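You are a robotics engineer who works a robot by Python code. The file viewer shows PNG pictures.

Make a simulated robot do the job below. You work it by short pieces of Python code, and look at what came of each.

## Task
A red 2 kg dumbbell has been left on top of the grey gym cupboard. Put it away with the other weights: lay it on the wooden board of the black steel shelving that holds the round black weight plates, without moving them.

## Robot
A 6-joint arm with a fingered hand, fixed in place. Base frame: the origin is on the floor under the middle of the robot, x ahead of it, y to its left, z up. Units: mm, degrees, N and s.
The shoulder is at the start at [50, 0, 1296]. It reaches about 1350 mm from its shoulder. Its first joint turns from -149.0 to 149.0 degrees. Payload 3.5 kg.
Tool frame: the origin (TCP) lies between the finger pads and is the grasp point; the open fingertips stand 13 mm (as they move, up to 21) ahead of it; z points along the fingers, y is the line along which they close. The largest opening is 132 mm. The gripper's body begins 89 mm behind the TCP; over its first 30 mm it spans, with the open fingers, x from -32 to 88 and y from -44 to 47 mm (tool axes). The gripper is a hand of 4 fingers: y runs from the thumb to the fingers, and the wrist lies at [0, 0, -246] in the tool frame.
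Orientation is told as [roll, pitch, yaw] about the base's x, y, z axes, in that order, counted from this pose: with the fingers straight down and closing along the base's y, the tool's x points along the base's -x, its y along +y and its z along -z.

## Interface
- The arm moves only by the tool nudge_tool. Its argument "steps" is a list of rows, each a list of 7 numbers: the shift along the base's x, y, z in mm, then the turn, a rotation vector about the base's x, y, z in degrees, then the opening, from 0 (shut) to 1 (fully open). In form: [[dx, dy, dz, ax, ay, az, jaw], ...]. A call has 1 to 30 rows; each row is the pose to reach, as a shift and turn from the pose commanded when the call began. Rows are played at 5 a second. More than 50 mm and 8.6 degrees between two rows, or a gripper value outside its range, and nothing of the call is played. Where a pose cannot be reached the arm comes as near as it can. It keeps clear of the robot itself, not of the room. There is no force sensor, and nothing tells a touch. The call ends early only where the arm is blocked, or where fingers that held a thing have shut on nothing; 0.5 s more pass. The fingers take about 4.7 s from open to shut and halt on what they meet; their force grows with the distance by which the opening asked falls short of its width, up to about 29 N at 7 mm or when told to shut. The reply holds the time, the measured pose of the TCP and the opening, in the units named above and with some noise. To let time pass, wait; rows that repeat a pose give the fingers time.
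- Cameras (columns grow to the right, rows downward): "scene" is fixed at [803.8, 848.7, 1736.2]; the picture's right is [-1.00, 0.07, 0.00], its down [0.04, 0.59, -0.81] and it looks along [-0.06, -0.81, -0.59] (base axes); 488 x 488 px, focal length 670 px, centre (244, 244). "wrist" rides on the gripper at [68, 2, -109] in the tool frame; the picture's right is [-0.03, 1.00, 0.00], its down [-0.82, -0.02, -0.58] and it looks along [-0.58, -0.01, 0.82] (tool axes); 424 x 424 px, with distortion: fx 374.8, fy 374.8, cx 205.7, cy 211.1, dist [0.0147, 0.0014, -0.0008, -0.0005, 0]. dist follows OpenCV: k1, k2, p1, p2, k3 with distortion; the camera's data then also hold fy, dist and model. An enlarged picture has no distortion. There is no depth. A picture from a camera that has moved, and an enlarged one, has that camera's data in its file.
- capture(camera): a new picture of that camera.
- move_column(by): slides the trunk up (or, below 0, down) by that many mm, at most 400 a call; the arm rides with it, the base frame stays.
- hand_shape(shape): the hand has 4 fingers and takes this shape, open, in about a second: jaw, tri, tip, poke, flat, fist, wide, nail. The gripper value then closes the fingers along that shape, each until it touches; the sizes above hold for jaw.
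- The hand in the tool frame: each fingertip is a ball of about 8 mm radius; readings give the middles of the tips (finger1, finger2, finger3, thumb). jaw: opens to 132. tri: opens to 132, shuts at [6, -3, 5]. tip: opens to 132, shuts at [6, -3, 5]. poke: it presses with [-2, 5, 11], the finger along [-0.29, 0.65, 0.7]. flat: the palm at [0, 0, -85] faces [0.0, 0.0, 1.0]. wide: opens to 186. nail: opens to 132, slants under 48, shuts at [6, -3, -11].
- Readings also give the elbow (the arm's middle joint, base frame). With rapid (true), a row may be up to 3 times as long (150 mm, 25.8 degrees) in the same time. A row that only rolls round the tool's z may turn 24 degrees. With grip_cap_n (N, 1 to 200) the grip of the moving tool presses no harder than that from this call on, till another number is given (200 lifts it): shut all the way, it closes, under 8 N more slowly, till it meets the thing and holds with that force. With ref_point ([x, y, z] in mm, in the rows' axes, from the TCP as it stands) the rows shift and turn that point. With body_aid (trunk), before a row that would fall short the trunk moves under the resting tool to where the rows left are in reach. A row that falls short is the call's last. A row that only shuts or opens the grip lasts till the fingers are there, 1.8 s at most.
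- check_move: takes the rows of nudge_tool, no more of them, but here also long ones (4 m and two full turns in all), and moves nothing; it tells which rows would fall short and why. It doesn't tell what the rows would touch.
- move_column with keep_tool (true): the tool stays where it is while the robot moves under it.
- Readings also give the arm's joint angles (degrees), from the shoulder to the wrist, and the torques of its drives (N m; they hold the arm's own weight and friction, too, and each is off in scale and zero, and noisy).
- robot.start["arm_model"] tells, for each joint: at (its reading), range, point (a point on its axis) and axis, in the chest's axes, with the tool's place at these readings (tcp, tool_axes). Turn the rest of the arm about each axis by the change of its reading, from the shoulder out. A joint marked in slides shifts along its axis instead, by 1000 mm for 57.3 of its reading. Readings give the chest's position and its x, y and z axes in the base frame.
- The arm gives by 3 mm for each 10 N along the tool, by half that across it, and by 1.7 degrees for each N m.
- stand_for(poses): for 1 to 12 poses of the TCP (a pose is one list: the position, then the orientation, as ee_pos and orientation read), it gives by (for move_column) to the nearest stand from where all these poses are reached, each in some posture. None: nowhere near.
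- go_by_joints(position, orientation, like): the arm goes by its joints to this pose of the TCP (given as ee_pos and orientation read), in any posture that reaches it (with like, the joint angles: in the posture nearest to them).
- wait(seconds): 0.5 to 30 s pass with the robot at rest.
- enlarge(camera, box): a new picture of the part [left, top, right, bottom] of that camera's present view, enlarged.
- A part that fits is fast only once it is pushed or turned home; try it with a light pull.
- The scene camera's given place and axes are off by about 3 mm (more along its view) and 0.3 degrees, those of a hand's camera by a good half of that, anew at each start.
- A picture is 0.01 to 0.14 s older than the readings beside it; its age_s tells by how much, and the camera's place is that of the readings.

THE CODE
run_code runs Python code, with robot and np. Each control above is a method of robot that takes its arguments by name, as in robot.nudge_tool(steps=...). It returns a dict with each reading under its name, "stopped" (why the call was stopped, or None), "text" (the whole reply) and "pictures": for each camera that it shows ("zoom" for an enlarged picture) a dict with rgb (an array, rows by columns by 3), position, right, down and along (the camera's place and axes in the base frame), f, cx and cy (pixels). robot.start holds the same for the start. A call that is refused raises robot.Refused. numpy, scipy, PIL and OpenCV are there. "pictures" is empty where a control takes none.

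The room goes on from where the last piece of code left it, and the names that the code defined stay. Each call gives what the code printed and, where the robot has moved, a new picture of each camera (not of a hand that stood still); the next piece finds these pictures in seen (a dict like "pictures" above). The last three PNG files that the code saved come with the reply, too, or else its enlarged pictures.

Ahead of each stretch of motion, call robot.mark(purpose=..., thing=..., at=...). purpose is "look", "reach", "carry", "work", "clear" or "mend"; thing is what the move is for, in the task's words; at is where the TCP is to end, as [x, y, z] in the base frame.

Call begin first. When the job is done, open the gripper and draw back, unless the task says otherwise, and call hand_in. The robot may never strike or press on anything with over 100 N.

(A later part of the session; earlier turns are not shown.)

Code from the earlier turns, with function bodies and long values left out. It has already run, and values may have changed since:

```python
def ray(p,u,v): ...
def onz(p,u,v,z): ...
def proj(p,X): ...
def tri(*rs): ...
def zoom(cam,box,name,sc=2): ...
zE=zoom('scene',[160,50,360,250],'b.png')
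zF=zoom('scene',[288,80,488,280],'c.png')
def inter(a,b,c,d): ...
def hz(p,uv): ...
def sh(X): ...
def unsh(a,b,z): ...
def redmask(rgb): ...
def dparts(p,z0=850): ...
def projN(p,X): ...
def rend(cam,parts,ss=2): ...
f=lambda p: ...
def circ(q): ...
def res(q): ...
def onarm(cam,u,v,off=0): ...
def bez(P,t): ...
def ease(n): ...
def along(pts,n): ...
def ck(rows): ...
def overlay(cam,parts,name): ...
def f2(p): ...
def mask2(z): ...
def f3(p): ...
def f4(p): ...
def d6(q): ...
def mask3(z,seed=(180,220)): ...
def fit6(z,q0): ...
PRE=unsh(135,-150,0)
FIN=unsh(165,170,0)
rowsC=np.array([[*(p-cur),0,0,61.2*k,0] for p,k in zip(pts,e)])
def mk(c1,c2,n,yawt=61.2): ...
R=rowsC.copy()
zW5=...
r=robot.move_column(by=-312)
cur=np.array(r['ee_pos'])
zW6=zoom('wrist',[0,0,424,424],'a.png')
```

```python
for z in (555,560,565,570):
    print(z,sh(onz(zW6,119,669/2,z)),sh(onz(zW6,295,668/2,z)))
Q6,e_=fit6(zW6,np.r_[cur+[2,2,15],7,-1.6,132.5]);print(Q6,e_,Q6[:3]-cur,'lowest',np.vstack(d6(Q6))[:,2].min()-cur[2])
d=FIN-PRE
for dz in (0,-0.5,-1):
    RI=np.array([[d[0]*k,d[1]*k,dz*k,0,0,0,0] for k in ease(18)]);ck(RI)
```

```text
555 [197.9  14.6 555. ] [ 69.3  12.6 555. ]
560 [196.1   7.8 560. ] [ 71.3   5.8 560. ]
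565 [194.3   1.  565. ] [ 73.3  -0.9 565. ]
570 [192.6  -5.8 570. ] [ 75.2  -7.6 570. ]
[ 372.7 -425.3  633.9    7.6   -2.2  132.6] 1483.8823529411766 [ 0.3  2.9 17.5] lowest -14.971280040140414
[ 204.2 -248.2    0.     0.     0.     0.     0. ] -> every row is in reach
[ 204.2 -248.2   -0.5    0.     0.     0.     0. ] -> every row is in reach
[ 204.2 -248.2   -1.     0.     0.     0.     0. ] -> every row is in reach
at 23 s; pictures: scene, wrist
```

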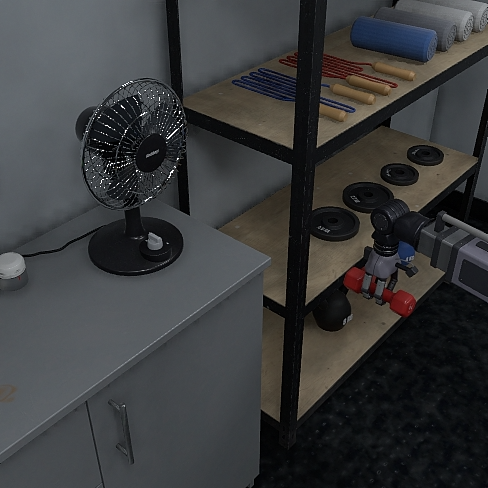

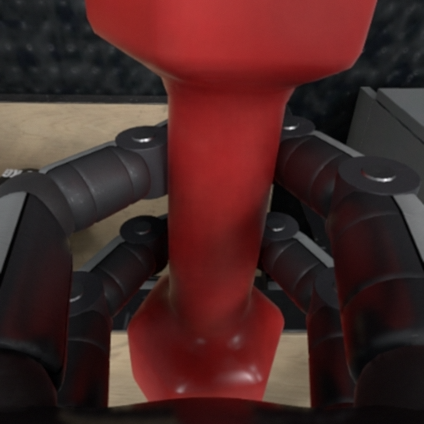

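```python
robot.mark(purpose='carry',thing='red 2 kg dumbbell',at=[float(FIN[0]),float(FIN[1]),581])
RI=np.array([[d[0]*k,d[1]*k,-0.5*k,0,0,1.0*k,0] for k in ease(18)])
r=robot.nudge_tool(steps=RI.tolist());print(r['text'],r['stopped']);cur=np.array(r['ee_pos']);print(sh(cur))
zW7=zoom('wrist',[0,0,424,424],'a.png')
zL=zoom('scene',[210,110,410,310],'b.png')
Q7,e_=fit6(zW7,np.r_[cur+[0,3,17],7,-2,133.5]);print(Q7,e_,Q7[:3]-cur,'lowest',np.vstack(d6(Q7))[:,2].min())
```

```text
t: 27.6
ee_pos: [575.4, -676.0, 615.6]
orientation: [0.0, -0.2, -42.3]
width: 6.4
shape: jaw
fingertips: [[18.1, 5.5, 1.8], [-17.8, 5.4, 2.6], [-18.1, -3.7, 0.6], [18.7, -4.0, 2.2]]
joint angles: [52.2, 0.0, 10.7, 10.7, 0.0, -89.8, -100.0]
joint torques: [-0.34, -0.01, -0.35, -0.32, 0.03, -0.02, 0.0]
elbow: [512.8, -601.2, 865.0]
joints allow a turn about the tool's z of: [270.0, -70.0]
trunk travel left (down, up): [-523.0, 447.0]
chest position: [1.2, -0.3, 863.7]
chest axes: [[1.0, 0.0, -0.001], [0.0, 1.0, 0.0012], [0.001, -0.0012, 1.0]] None
[165.6 168.7 615.6]
[ 577.7 -675.7  631.1    6.1   -1.3  133.4] 5909.129411764706 [ 2.3  0.3 15.5] lowest 600.0864879573359
at 28 s; pictures: scene, wrist, a.png, b.png
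```

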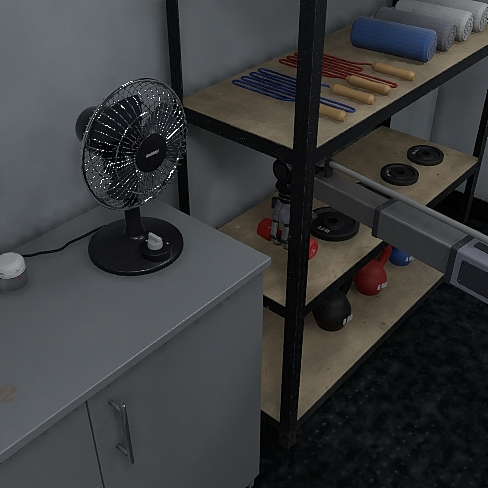

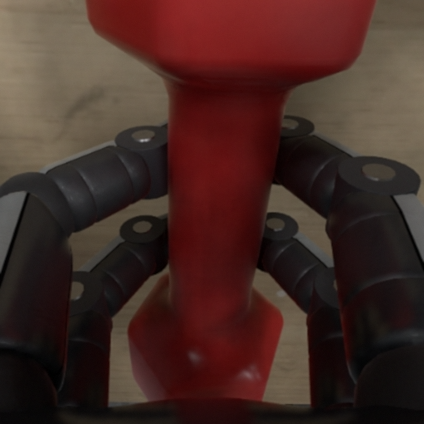

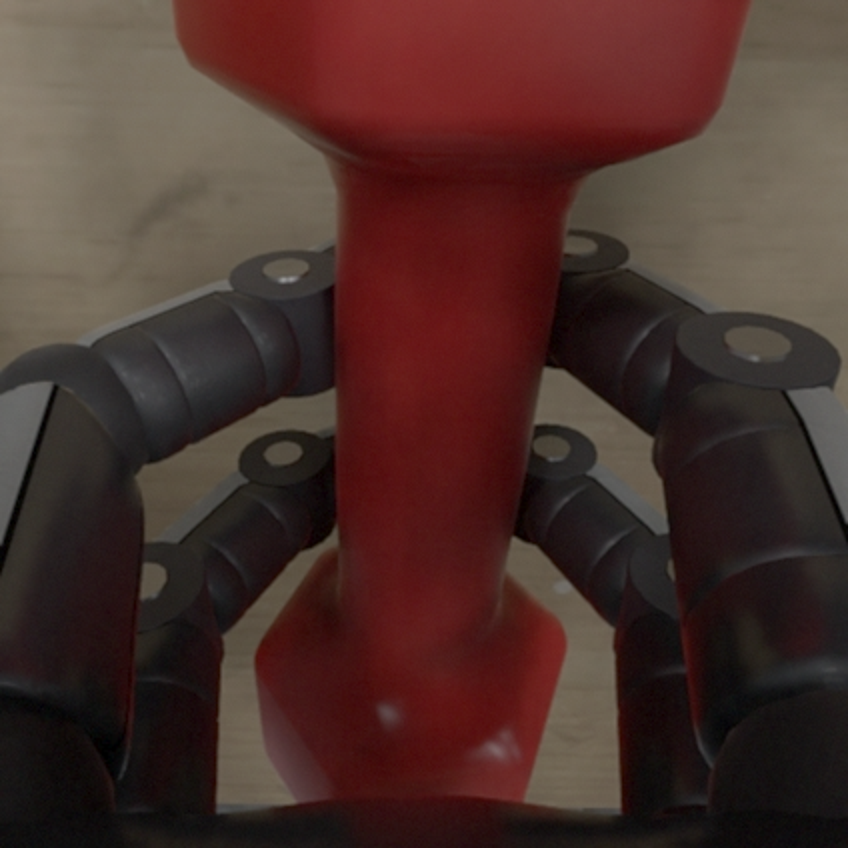

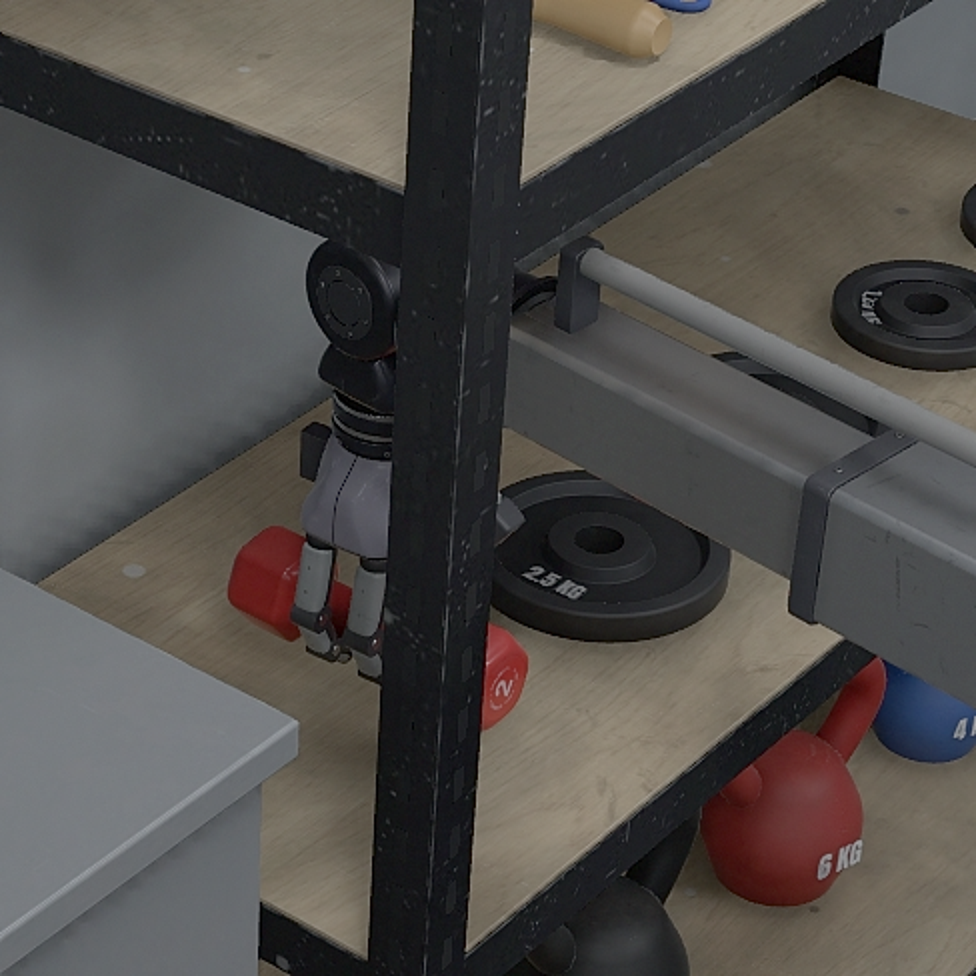

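```python
print([sh(onz(zW7,125,803/2,z)) for z in (560,565)])
robot.mark(purpose='carry',thing='red 2 kg dumbbell',at=[575.4,-676,580])
r=robot.move_column(by=-35.5);print(r['text'],r['stopped']);cur=np.array(r['ee_pos']);print(sh(cur))
zW8=zoom('wrist',[0,0,424,424],'a.png')
zL=zoom('scene',[240,200,340,300],'b.png')
```

```text
[array([228.5, 419.4, 560. ]), array([226.7, 409.8, 565. ])]
t: 28.9
ee_pos: [574.6, -675.8, 579.5]
orientation: [0.0, -0.2, -42.3]
width: 6.4
shape: jaw
fingertips: [[18.1, 5.5, 1.8], [-17.8, 5.4, 2.6], [-18.1, -3.7, 0.6], [18.7, -4.0, 2.2]]
joint angles: [52.2, 0.0, 10.7, 10.7, 0.0, -89.8, -100.0]
joint torques: [-0.18, -0.01, -0.24, -0.25, 0.03, -0.01, 0.01]
elbow: [514.1, -594.9, 824.7]
trunk travel left (down, up): [-487.0, 483.0]
chest position: [0.5, -1.4, 827.0]
chest axes: [[1.0, 0.0, -0.001], [0.0, 1.0, 0.0012], [0.001, -0.0012, 1.0]] None
[166.  168.  579.5]
at 29 s; pictures: scene, wrist, a.png, b.png
```

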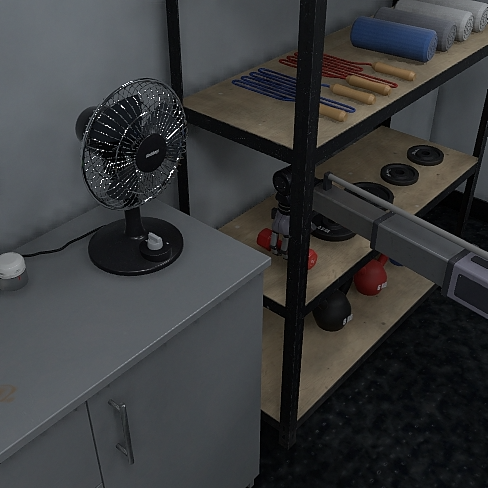

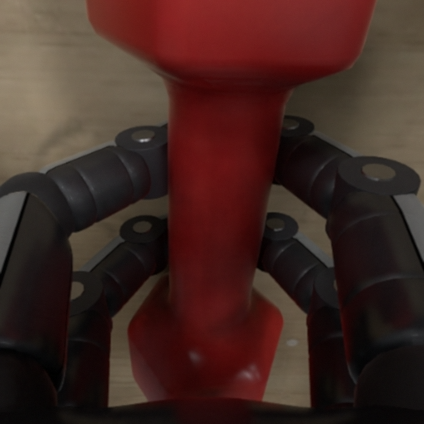

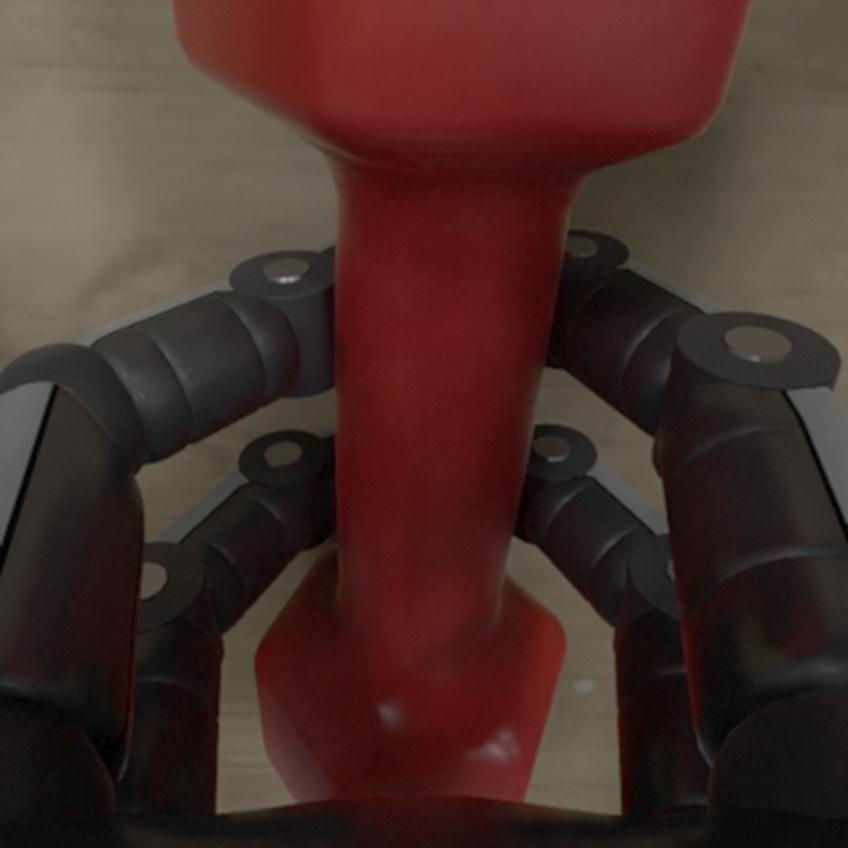

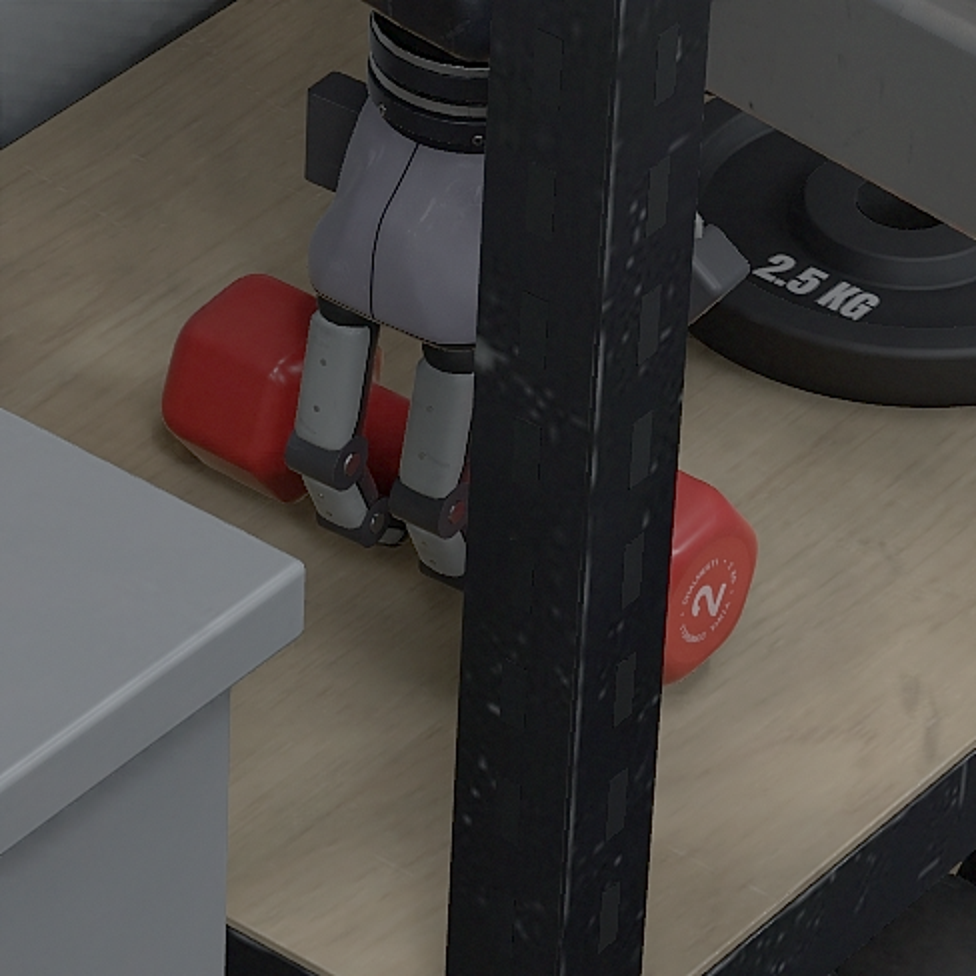

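```python
print(tri(ray(zW7,562/2,587/2),ray(zW8,584/2,686/2)))
robot.mark(purpose='clear',thing='red 2 kg dumbbell',at=[575,-676,580])
js=[0.04,0.08,0.11,0.14,0.17,0.20,0.23,0.26,0.72]
r=robot.nudge_tool(steps=[[0,0,0,0,0,0,j] for j in js]);print(r['text'],r['stopped']);cur=np.array(r['ee_pos'])
zW9=zoom('wrist',[0,0,424,424],'a.png')
zL=zoom('scene',[240,200,340,300],'b.png')
Q9,e_=fit6(zW9,np.r_[cur+[0,0,11],0,0,135]);print(Q9,e_,sh(Q9[:3]))
```

```text
(array([ 691. , -720. ,  561.4]), [1.7, 1.7])
t: 33.0
ee_pos: [572.9, -676.7, 577.7]
orientation: [-0.7, -0.4, -42.2]
width: 73.4
shape: jaw
fingertips: [[18.0, 34.5, 3.8], [-17.8, 34.9, 3.6], [-17.8, -45.4, 5.2], [18.6, -49.7, 4.5]]
joint angles: [52.1, 0.0, 10.7, 10.7, -0.7, -89.7, -99.9]
joint torques: [-6.14, -0.01, -1.35, -1.23, 1.26, -0.46, 0.05]
elbow: [513.7, -597.3, 823.7]
joints allow a turn about the tool's z of: [270.0, -70.0]
trunk travel left (down, up): [-487.0, 483.0]
chest position: [-1.8, 1.6, 822.4]
chest axes: [[1.0, 0.0, 0.0024], [0.0, 1.0, -0.002], [-0.0024, 0.002, 1.0]] None
[ 572.8 -680.7  588.8    0.2    1.3  132.6] 4218.549019607843 [170.8 170.2 588.8]
at 33 s; pictures: scene, wrist, a.png, b.png
```

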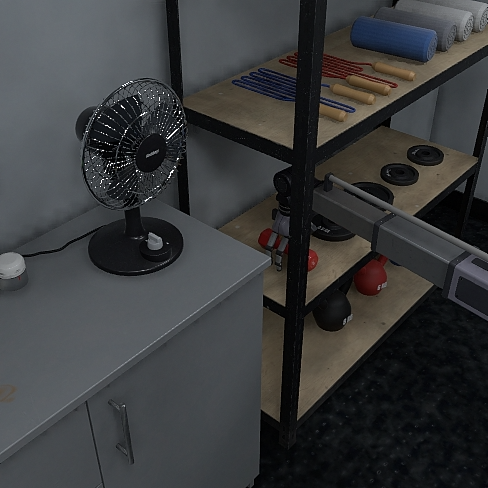

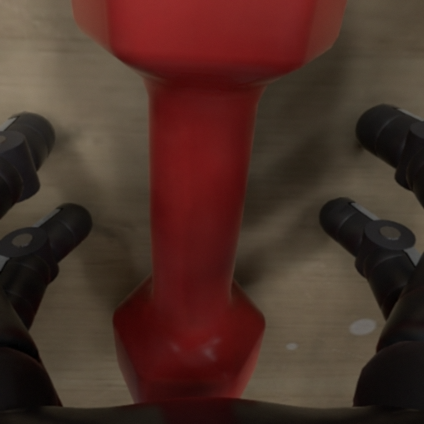

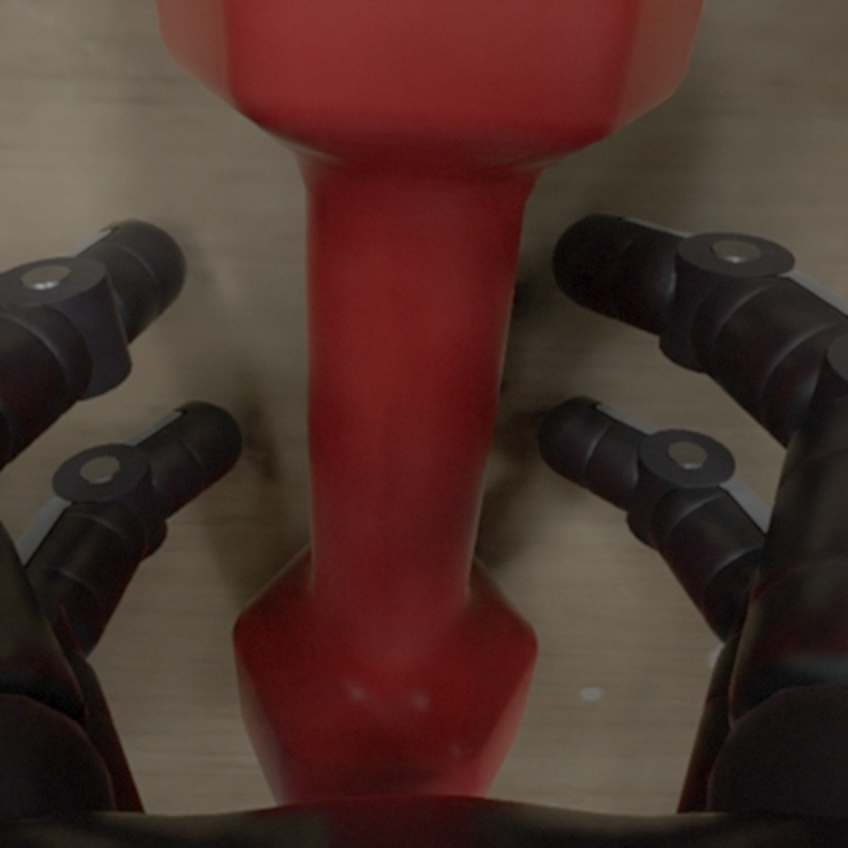

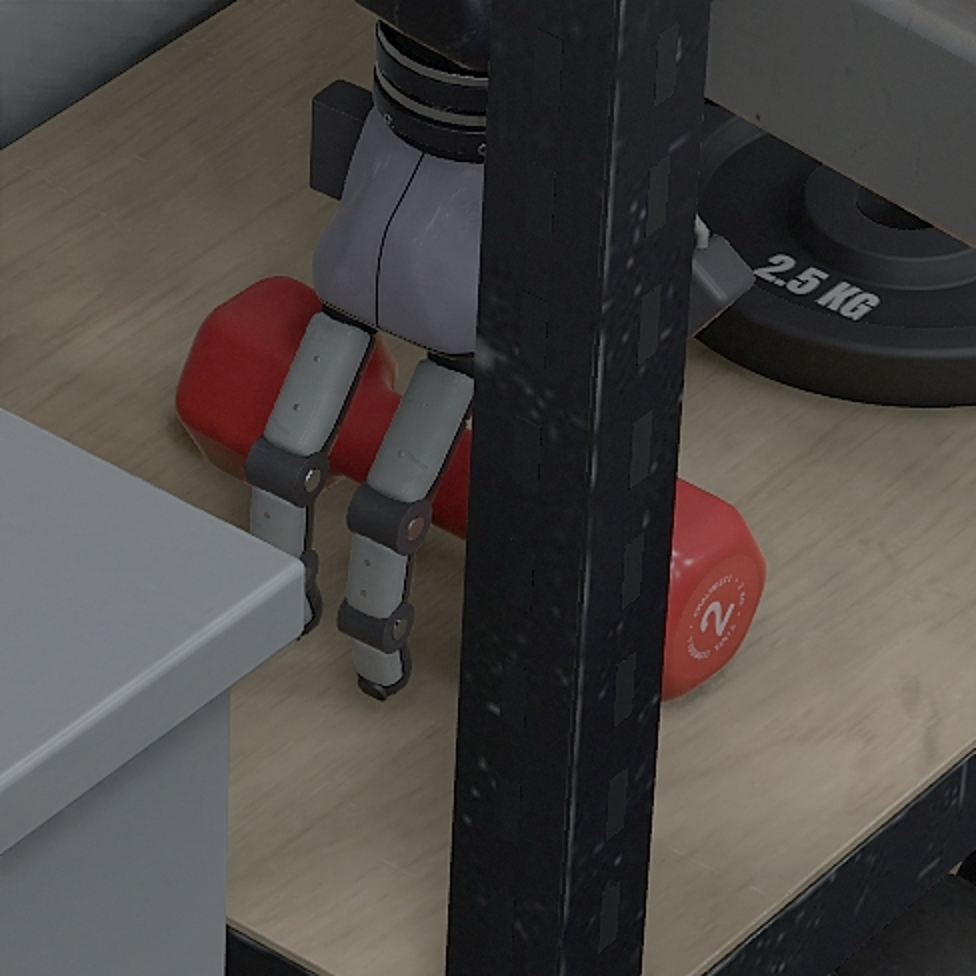

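```python
OUT=unsh(137,-135,636)
robot.mark(purpose='clear',thing='red 2 kg dumbbell',at=[float(v) for v in OUT])
r=robot.move_column(by=56);print(r['text'],r['stopped']);cur=np.array(r['ee_pos'])
d=OUT-cur
RO=np.array([[d[0]*k,d[1]*k,-0.5*k,0,0,0,0.72+0.28*max(0,(k-0.7)/0.3)] for k in ease(14)]);RO[:,6]=RO[:,6].clip(0,1)
c_=ck(RO)
if r['stopped'] is None and 625<cur[2]<645 and r['width']>88 and 'every row' in c_['text']:
    r=robot.nudge_tool(steps=RO.tolist());print(r['text'],r['stopped']);cur=np.array(r['ee_pos']);print(sh(cur))
zL=zoom('scene',[240,200,340,300],'a.png')
zF2=zoom('scene',[288,80,488,280],'b.png')
```

```text
t: 34.5
ee_pos: [573.3, -677.0, 632.4]
orientation: [0.0, 0.1, -42.1]
width: 96.0
shape: jaw
fingertips: [[18.2, 55.9, 5.0], [-17.2, 55.8, 5.0], [-18.3, -55.9, 4.8], [17.4, -55.9, 4.7]]
joint angles: [52.2, 0.0, 10.8, 10.8, 0.0, -90.0, -100.1]
joint torques: [0.18, 0.0, 0.13, 0.0, -0.01, 0.0, 0.0]
elbow: [514.3, -594.9, 879.6]
trunk travel left (down, up): [-543.0, 427.0]
chest position: [-0.4, -0.2, 877.8]
chest axes: [[1.0, 0.0, 0.0], [0.0, 1.0, 0.0], [0.0, 0.0, 1.0]] None
[-191.6  236.6   -0.5    0.     0.     0.     1. ] -> every row is in reach
t: 37.8
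ee_pos: [382.4, -439.9, 630.8]
orientation: [0.0, 0.1, -42.1]
width: 131.5
shape: jaw
fingertips: [[18.4, 73.7, 5.5], [-18.1, 73.8, 5.5], [-18.1, -74.2, 4.8], [17.7, -73.5, 5.4]]
joint angles: [52.8, 0.0, 2.0, 2.0, 0.0, -90.0, -100.8]
joint torques: [0.18, -0.01, 0.24, 0.29, -0.02, -0.11, 0.01]
elbow: [324.5, -359.2, 874.9]
joints allow a turn about the tool's z of: [270.0, -70.0]
trunk travel left (down, up): [-543.0, 427.0]
chest position: [-0.4, -0.2, 877.9]
chest axes: [[1.0, 0.0, 0.0], [0.0, 1.0, 0.0], [0.0, 0.0, 1.0]] None
[ 136.2 -134.8  630.8]
at 38 s; pictures: scene, wrist, a.png, b.png
```

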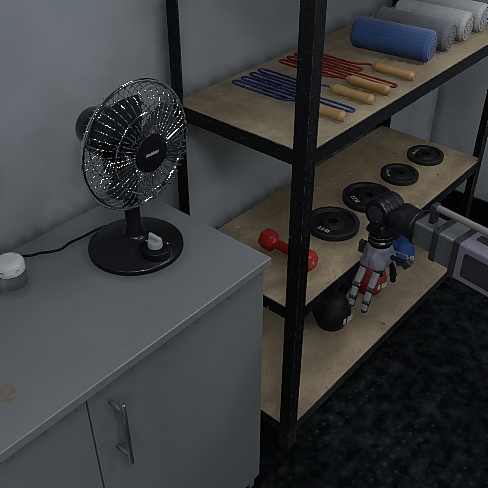

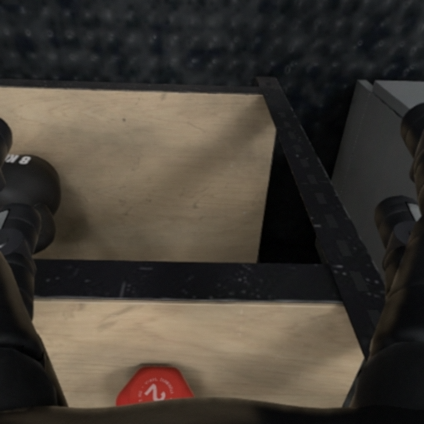

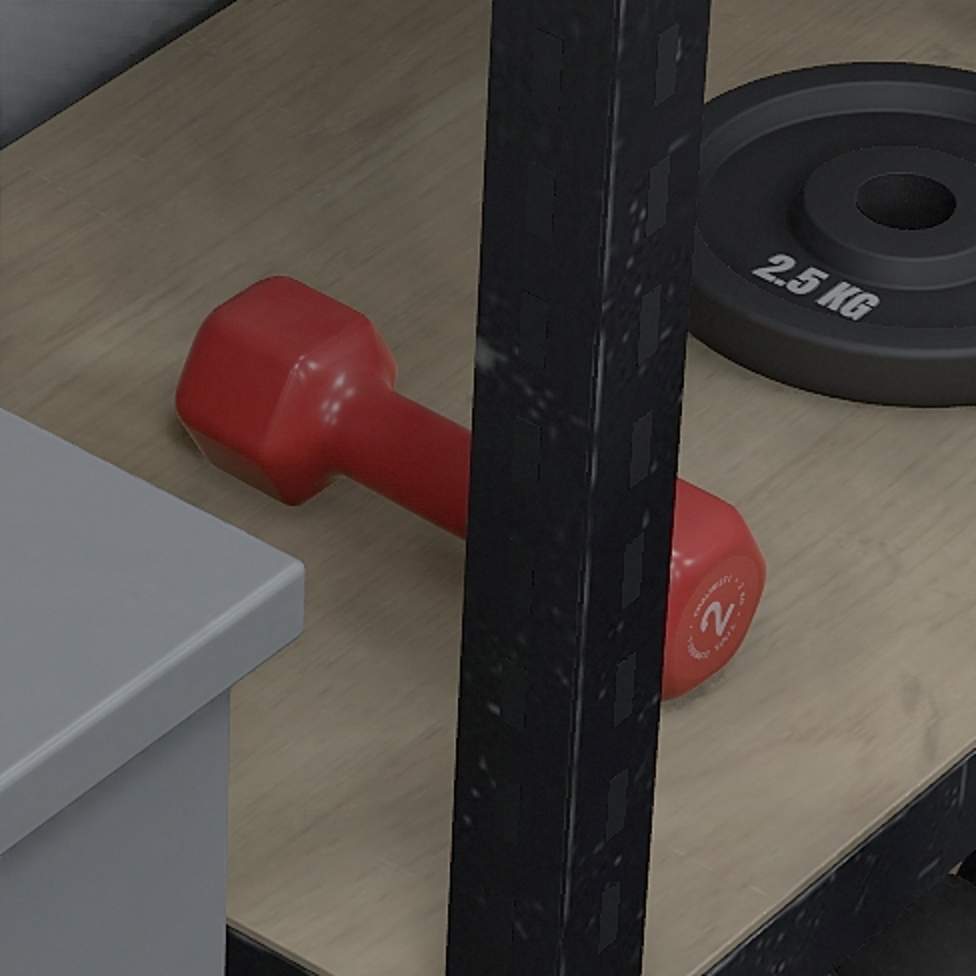

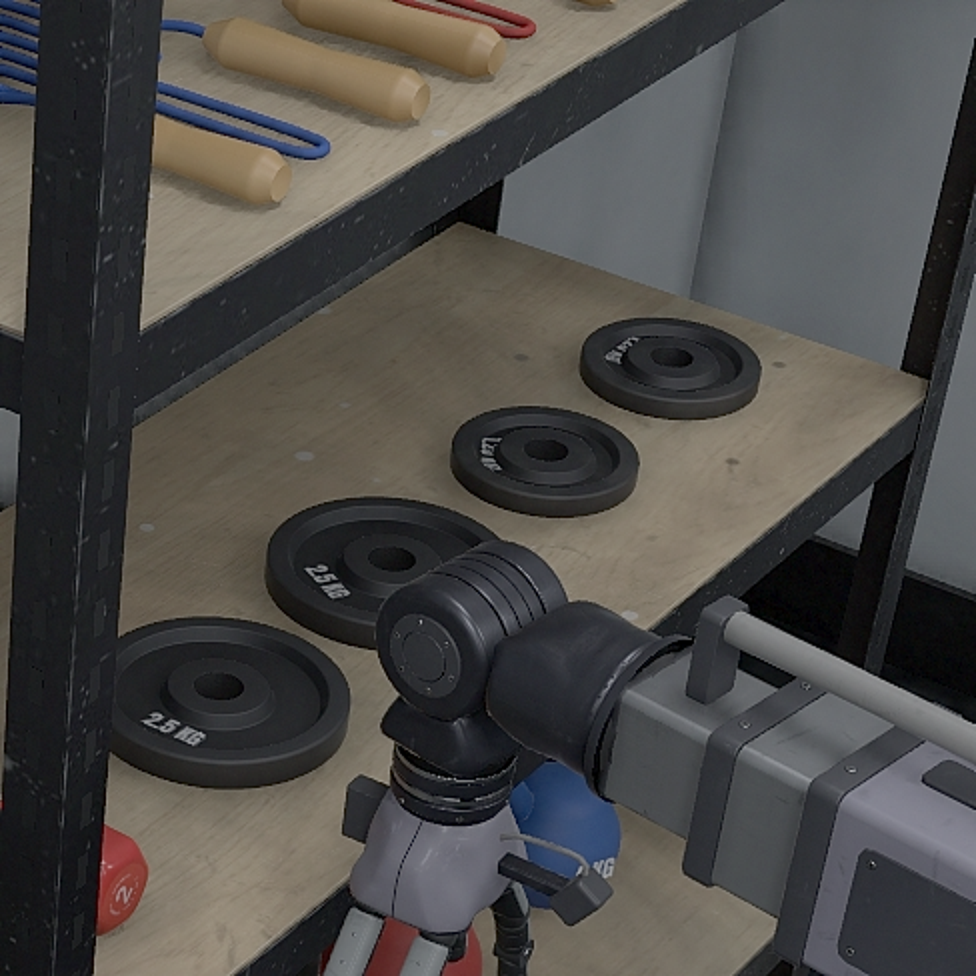

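Request:
hand_in()

```text
Handed in.
```

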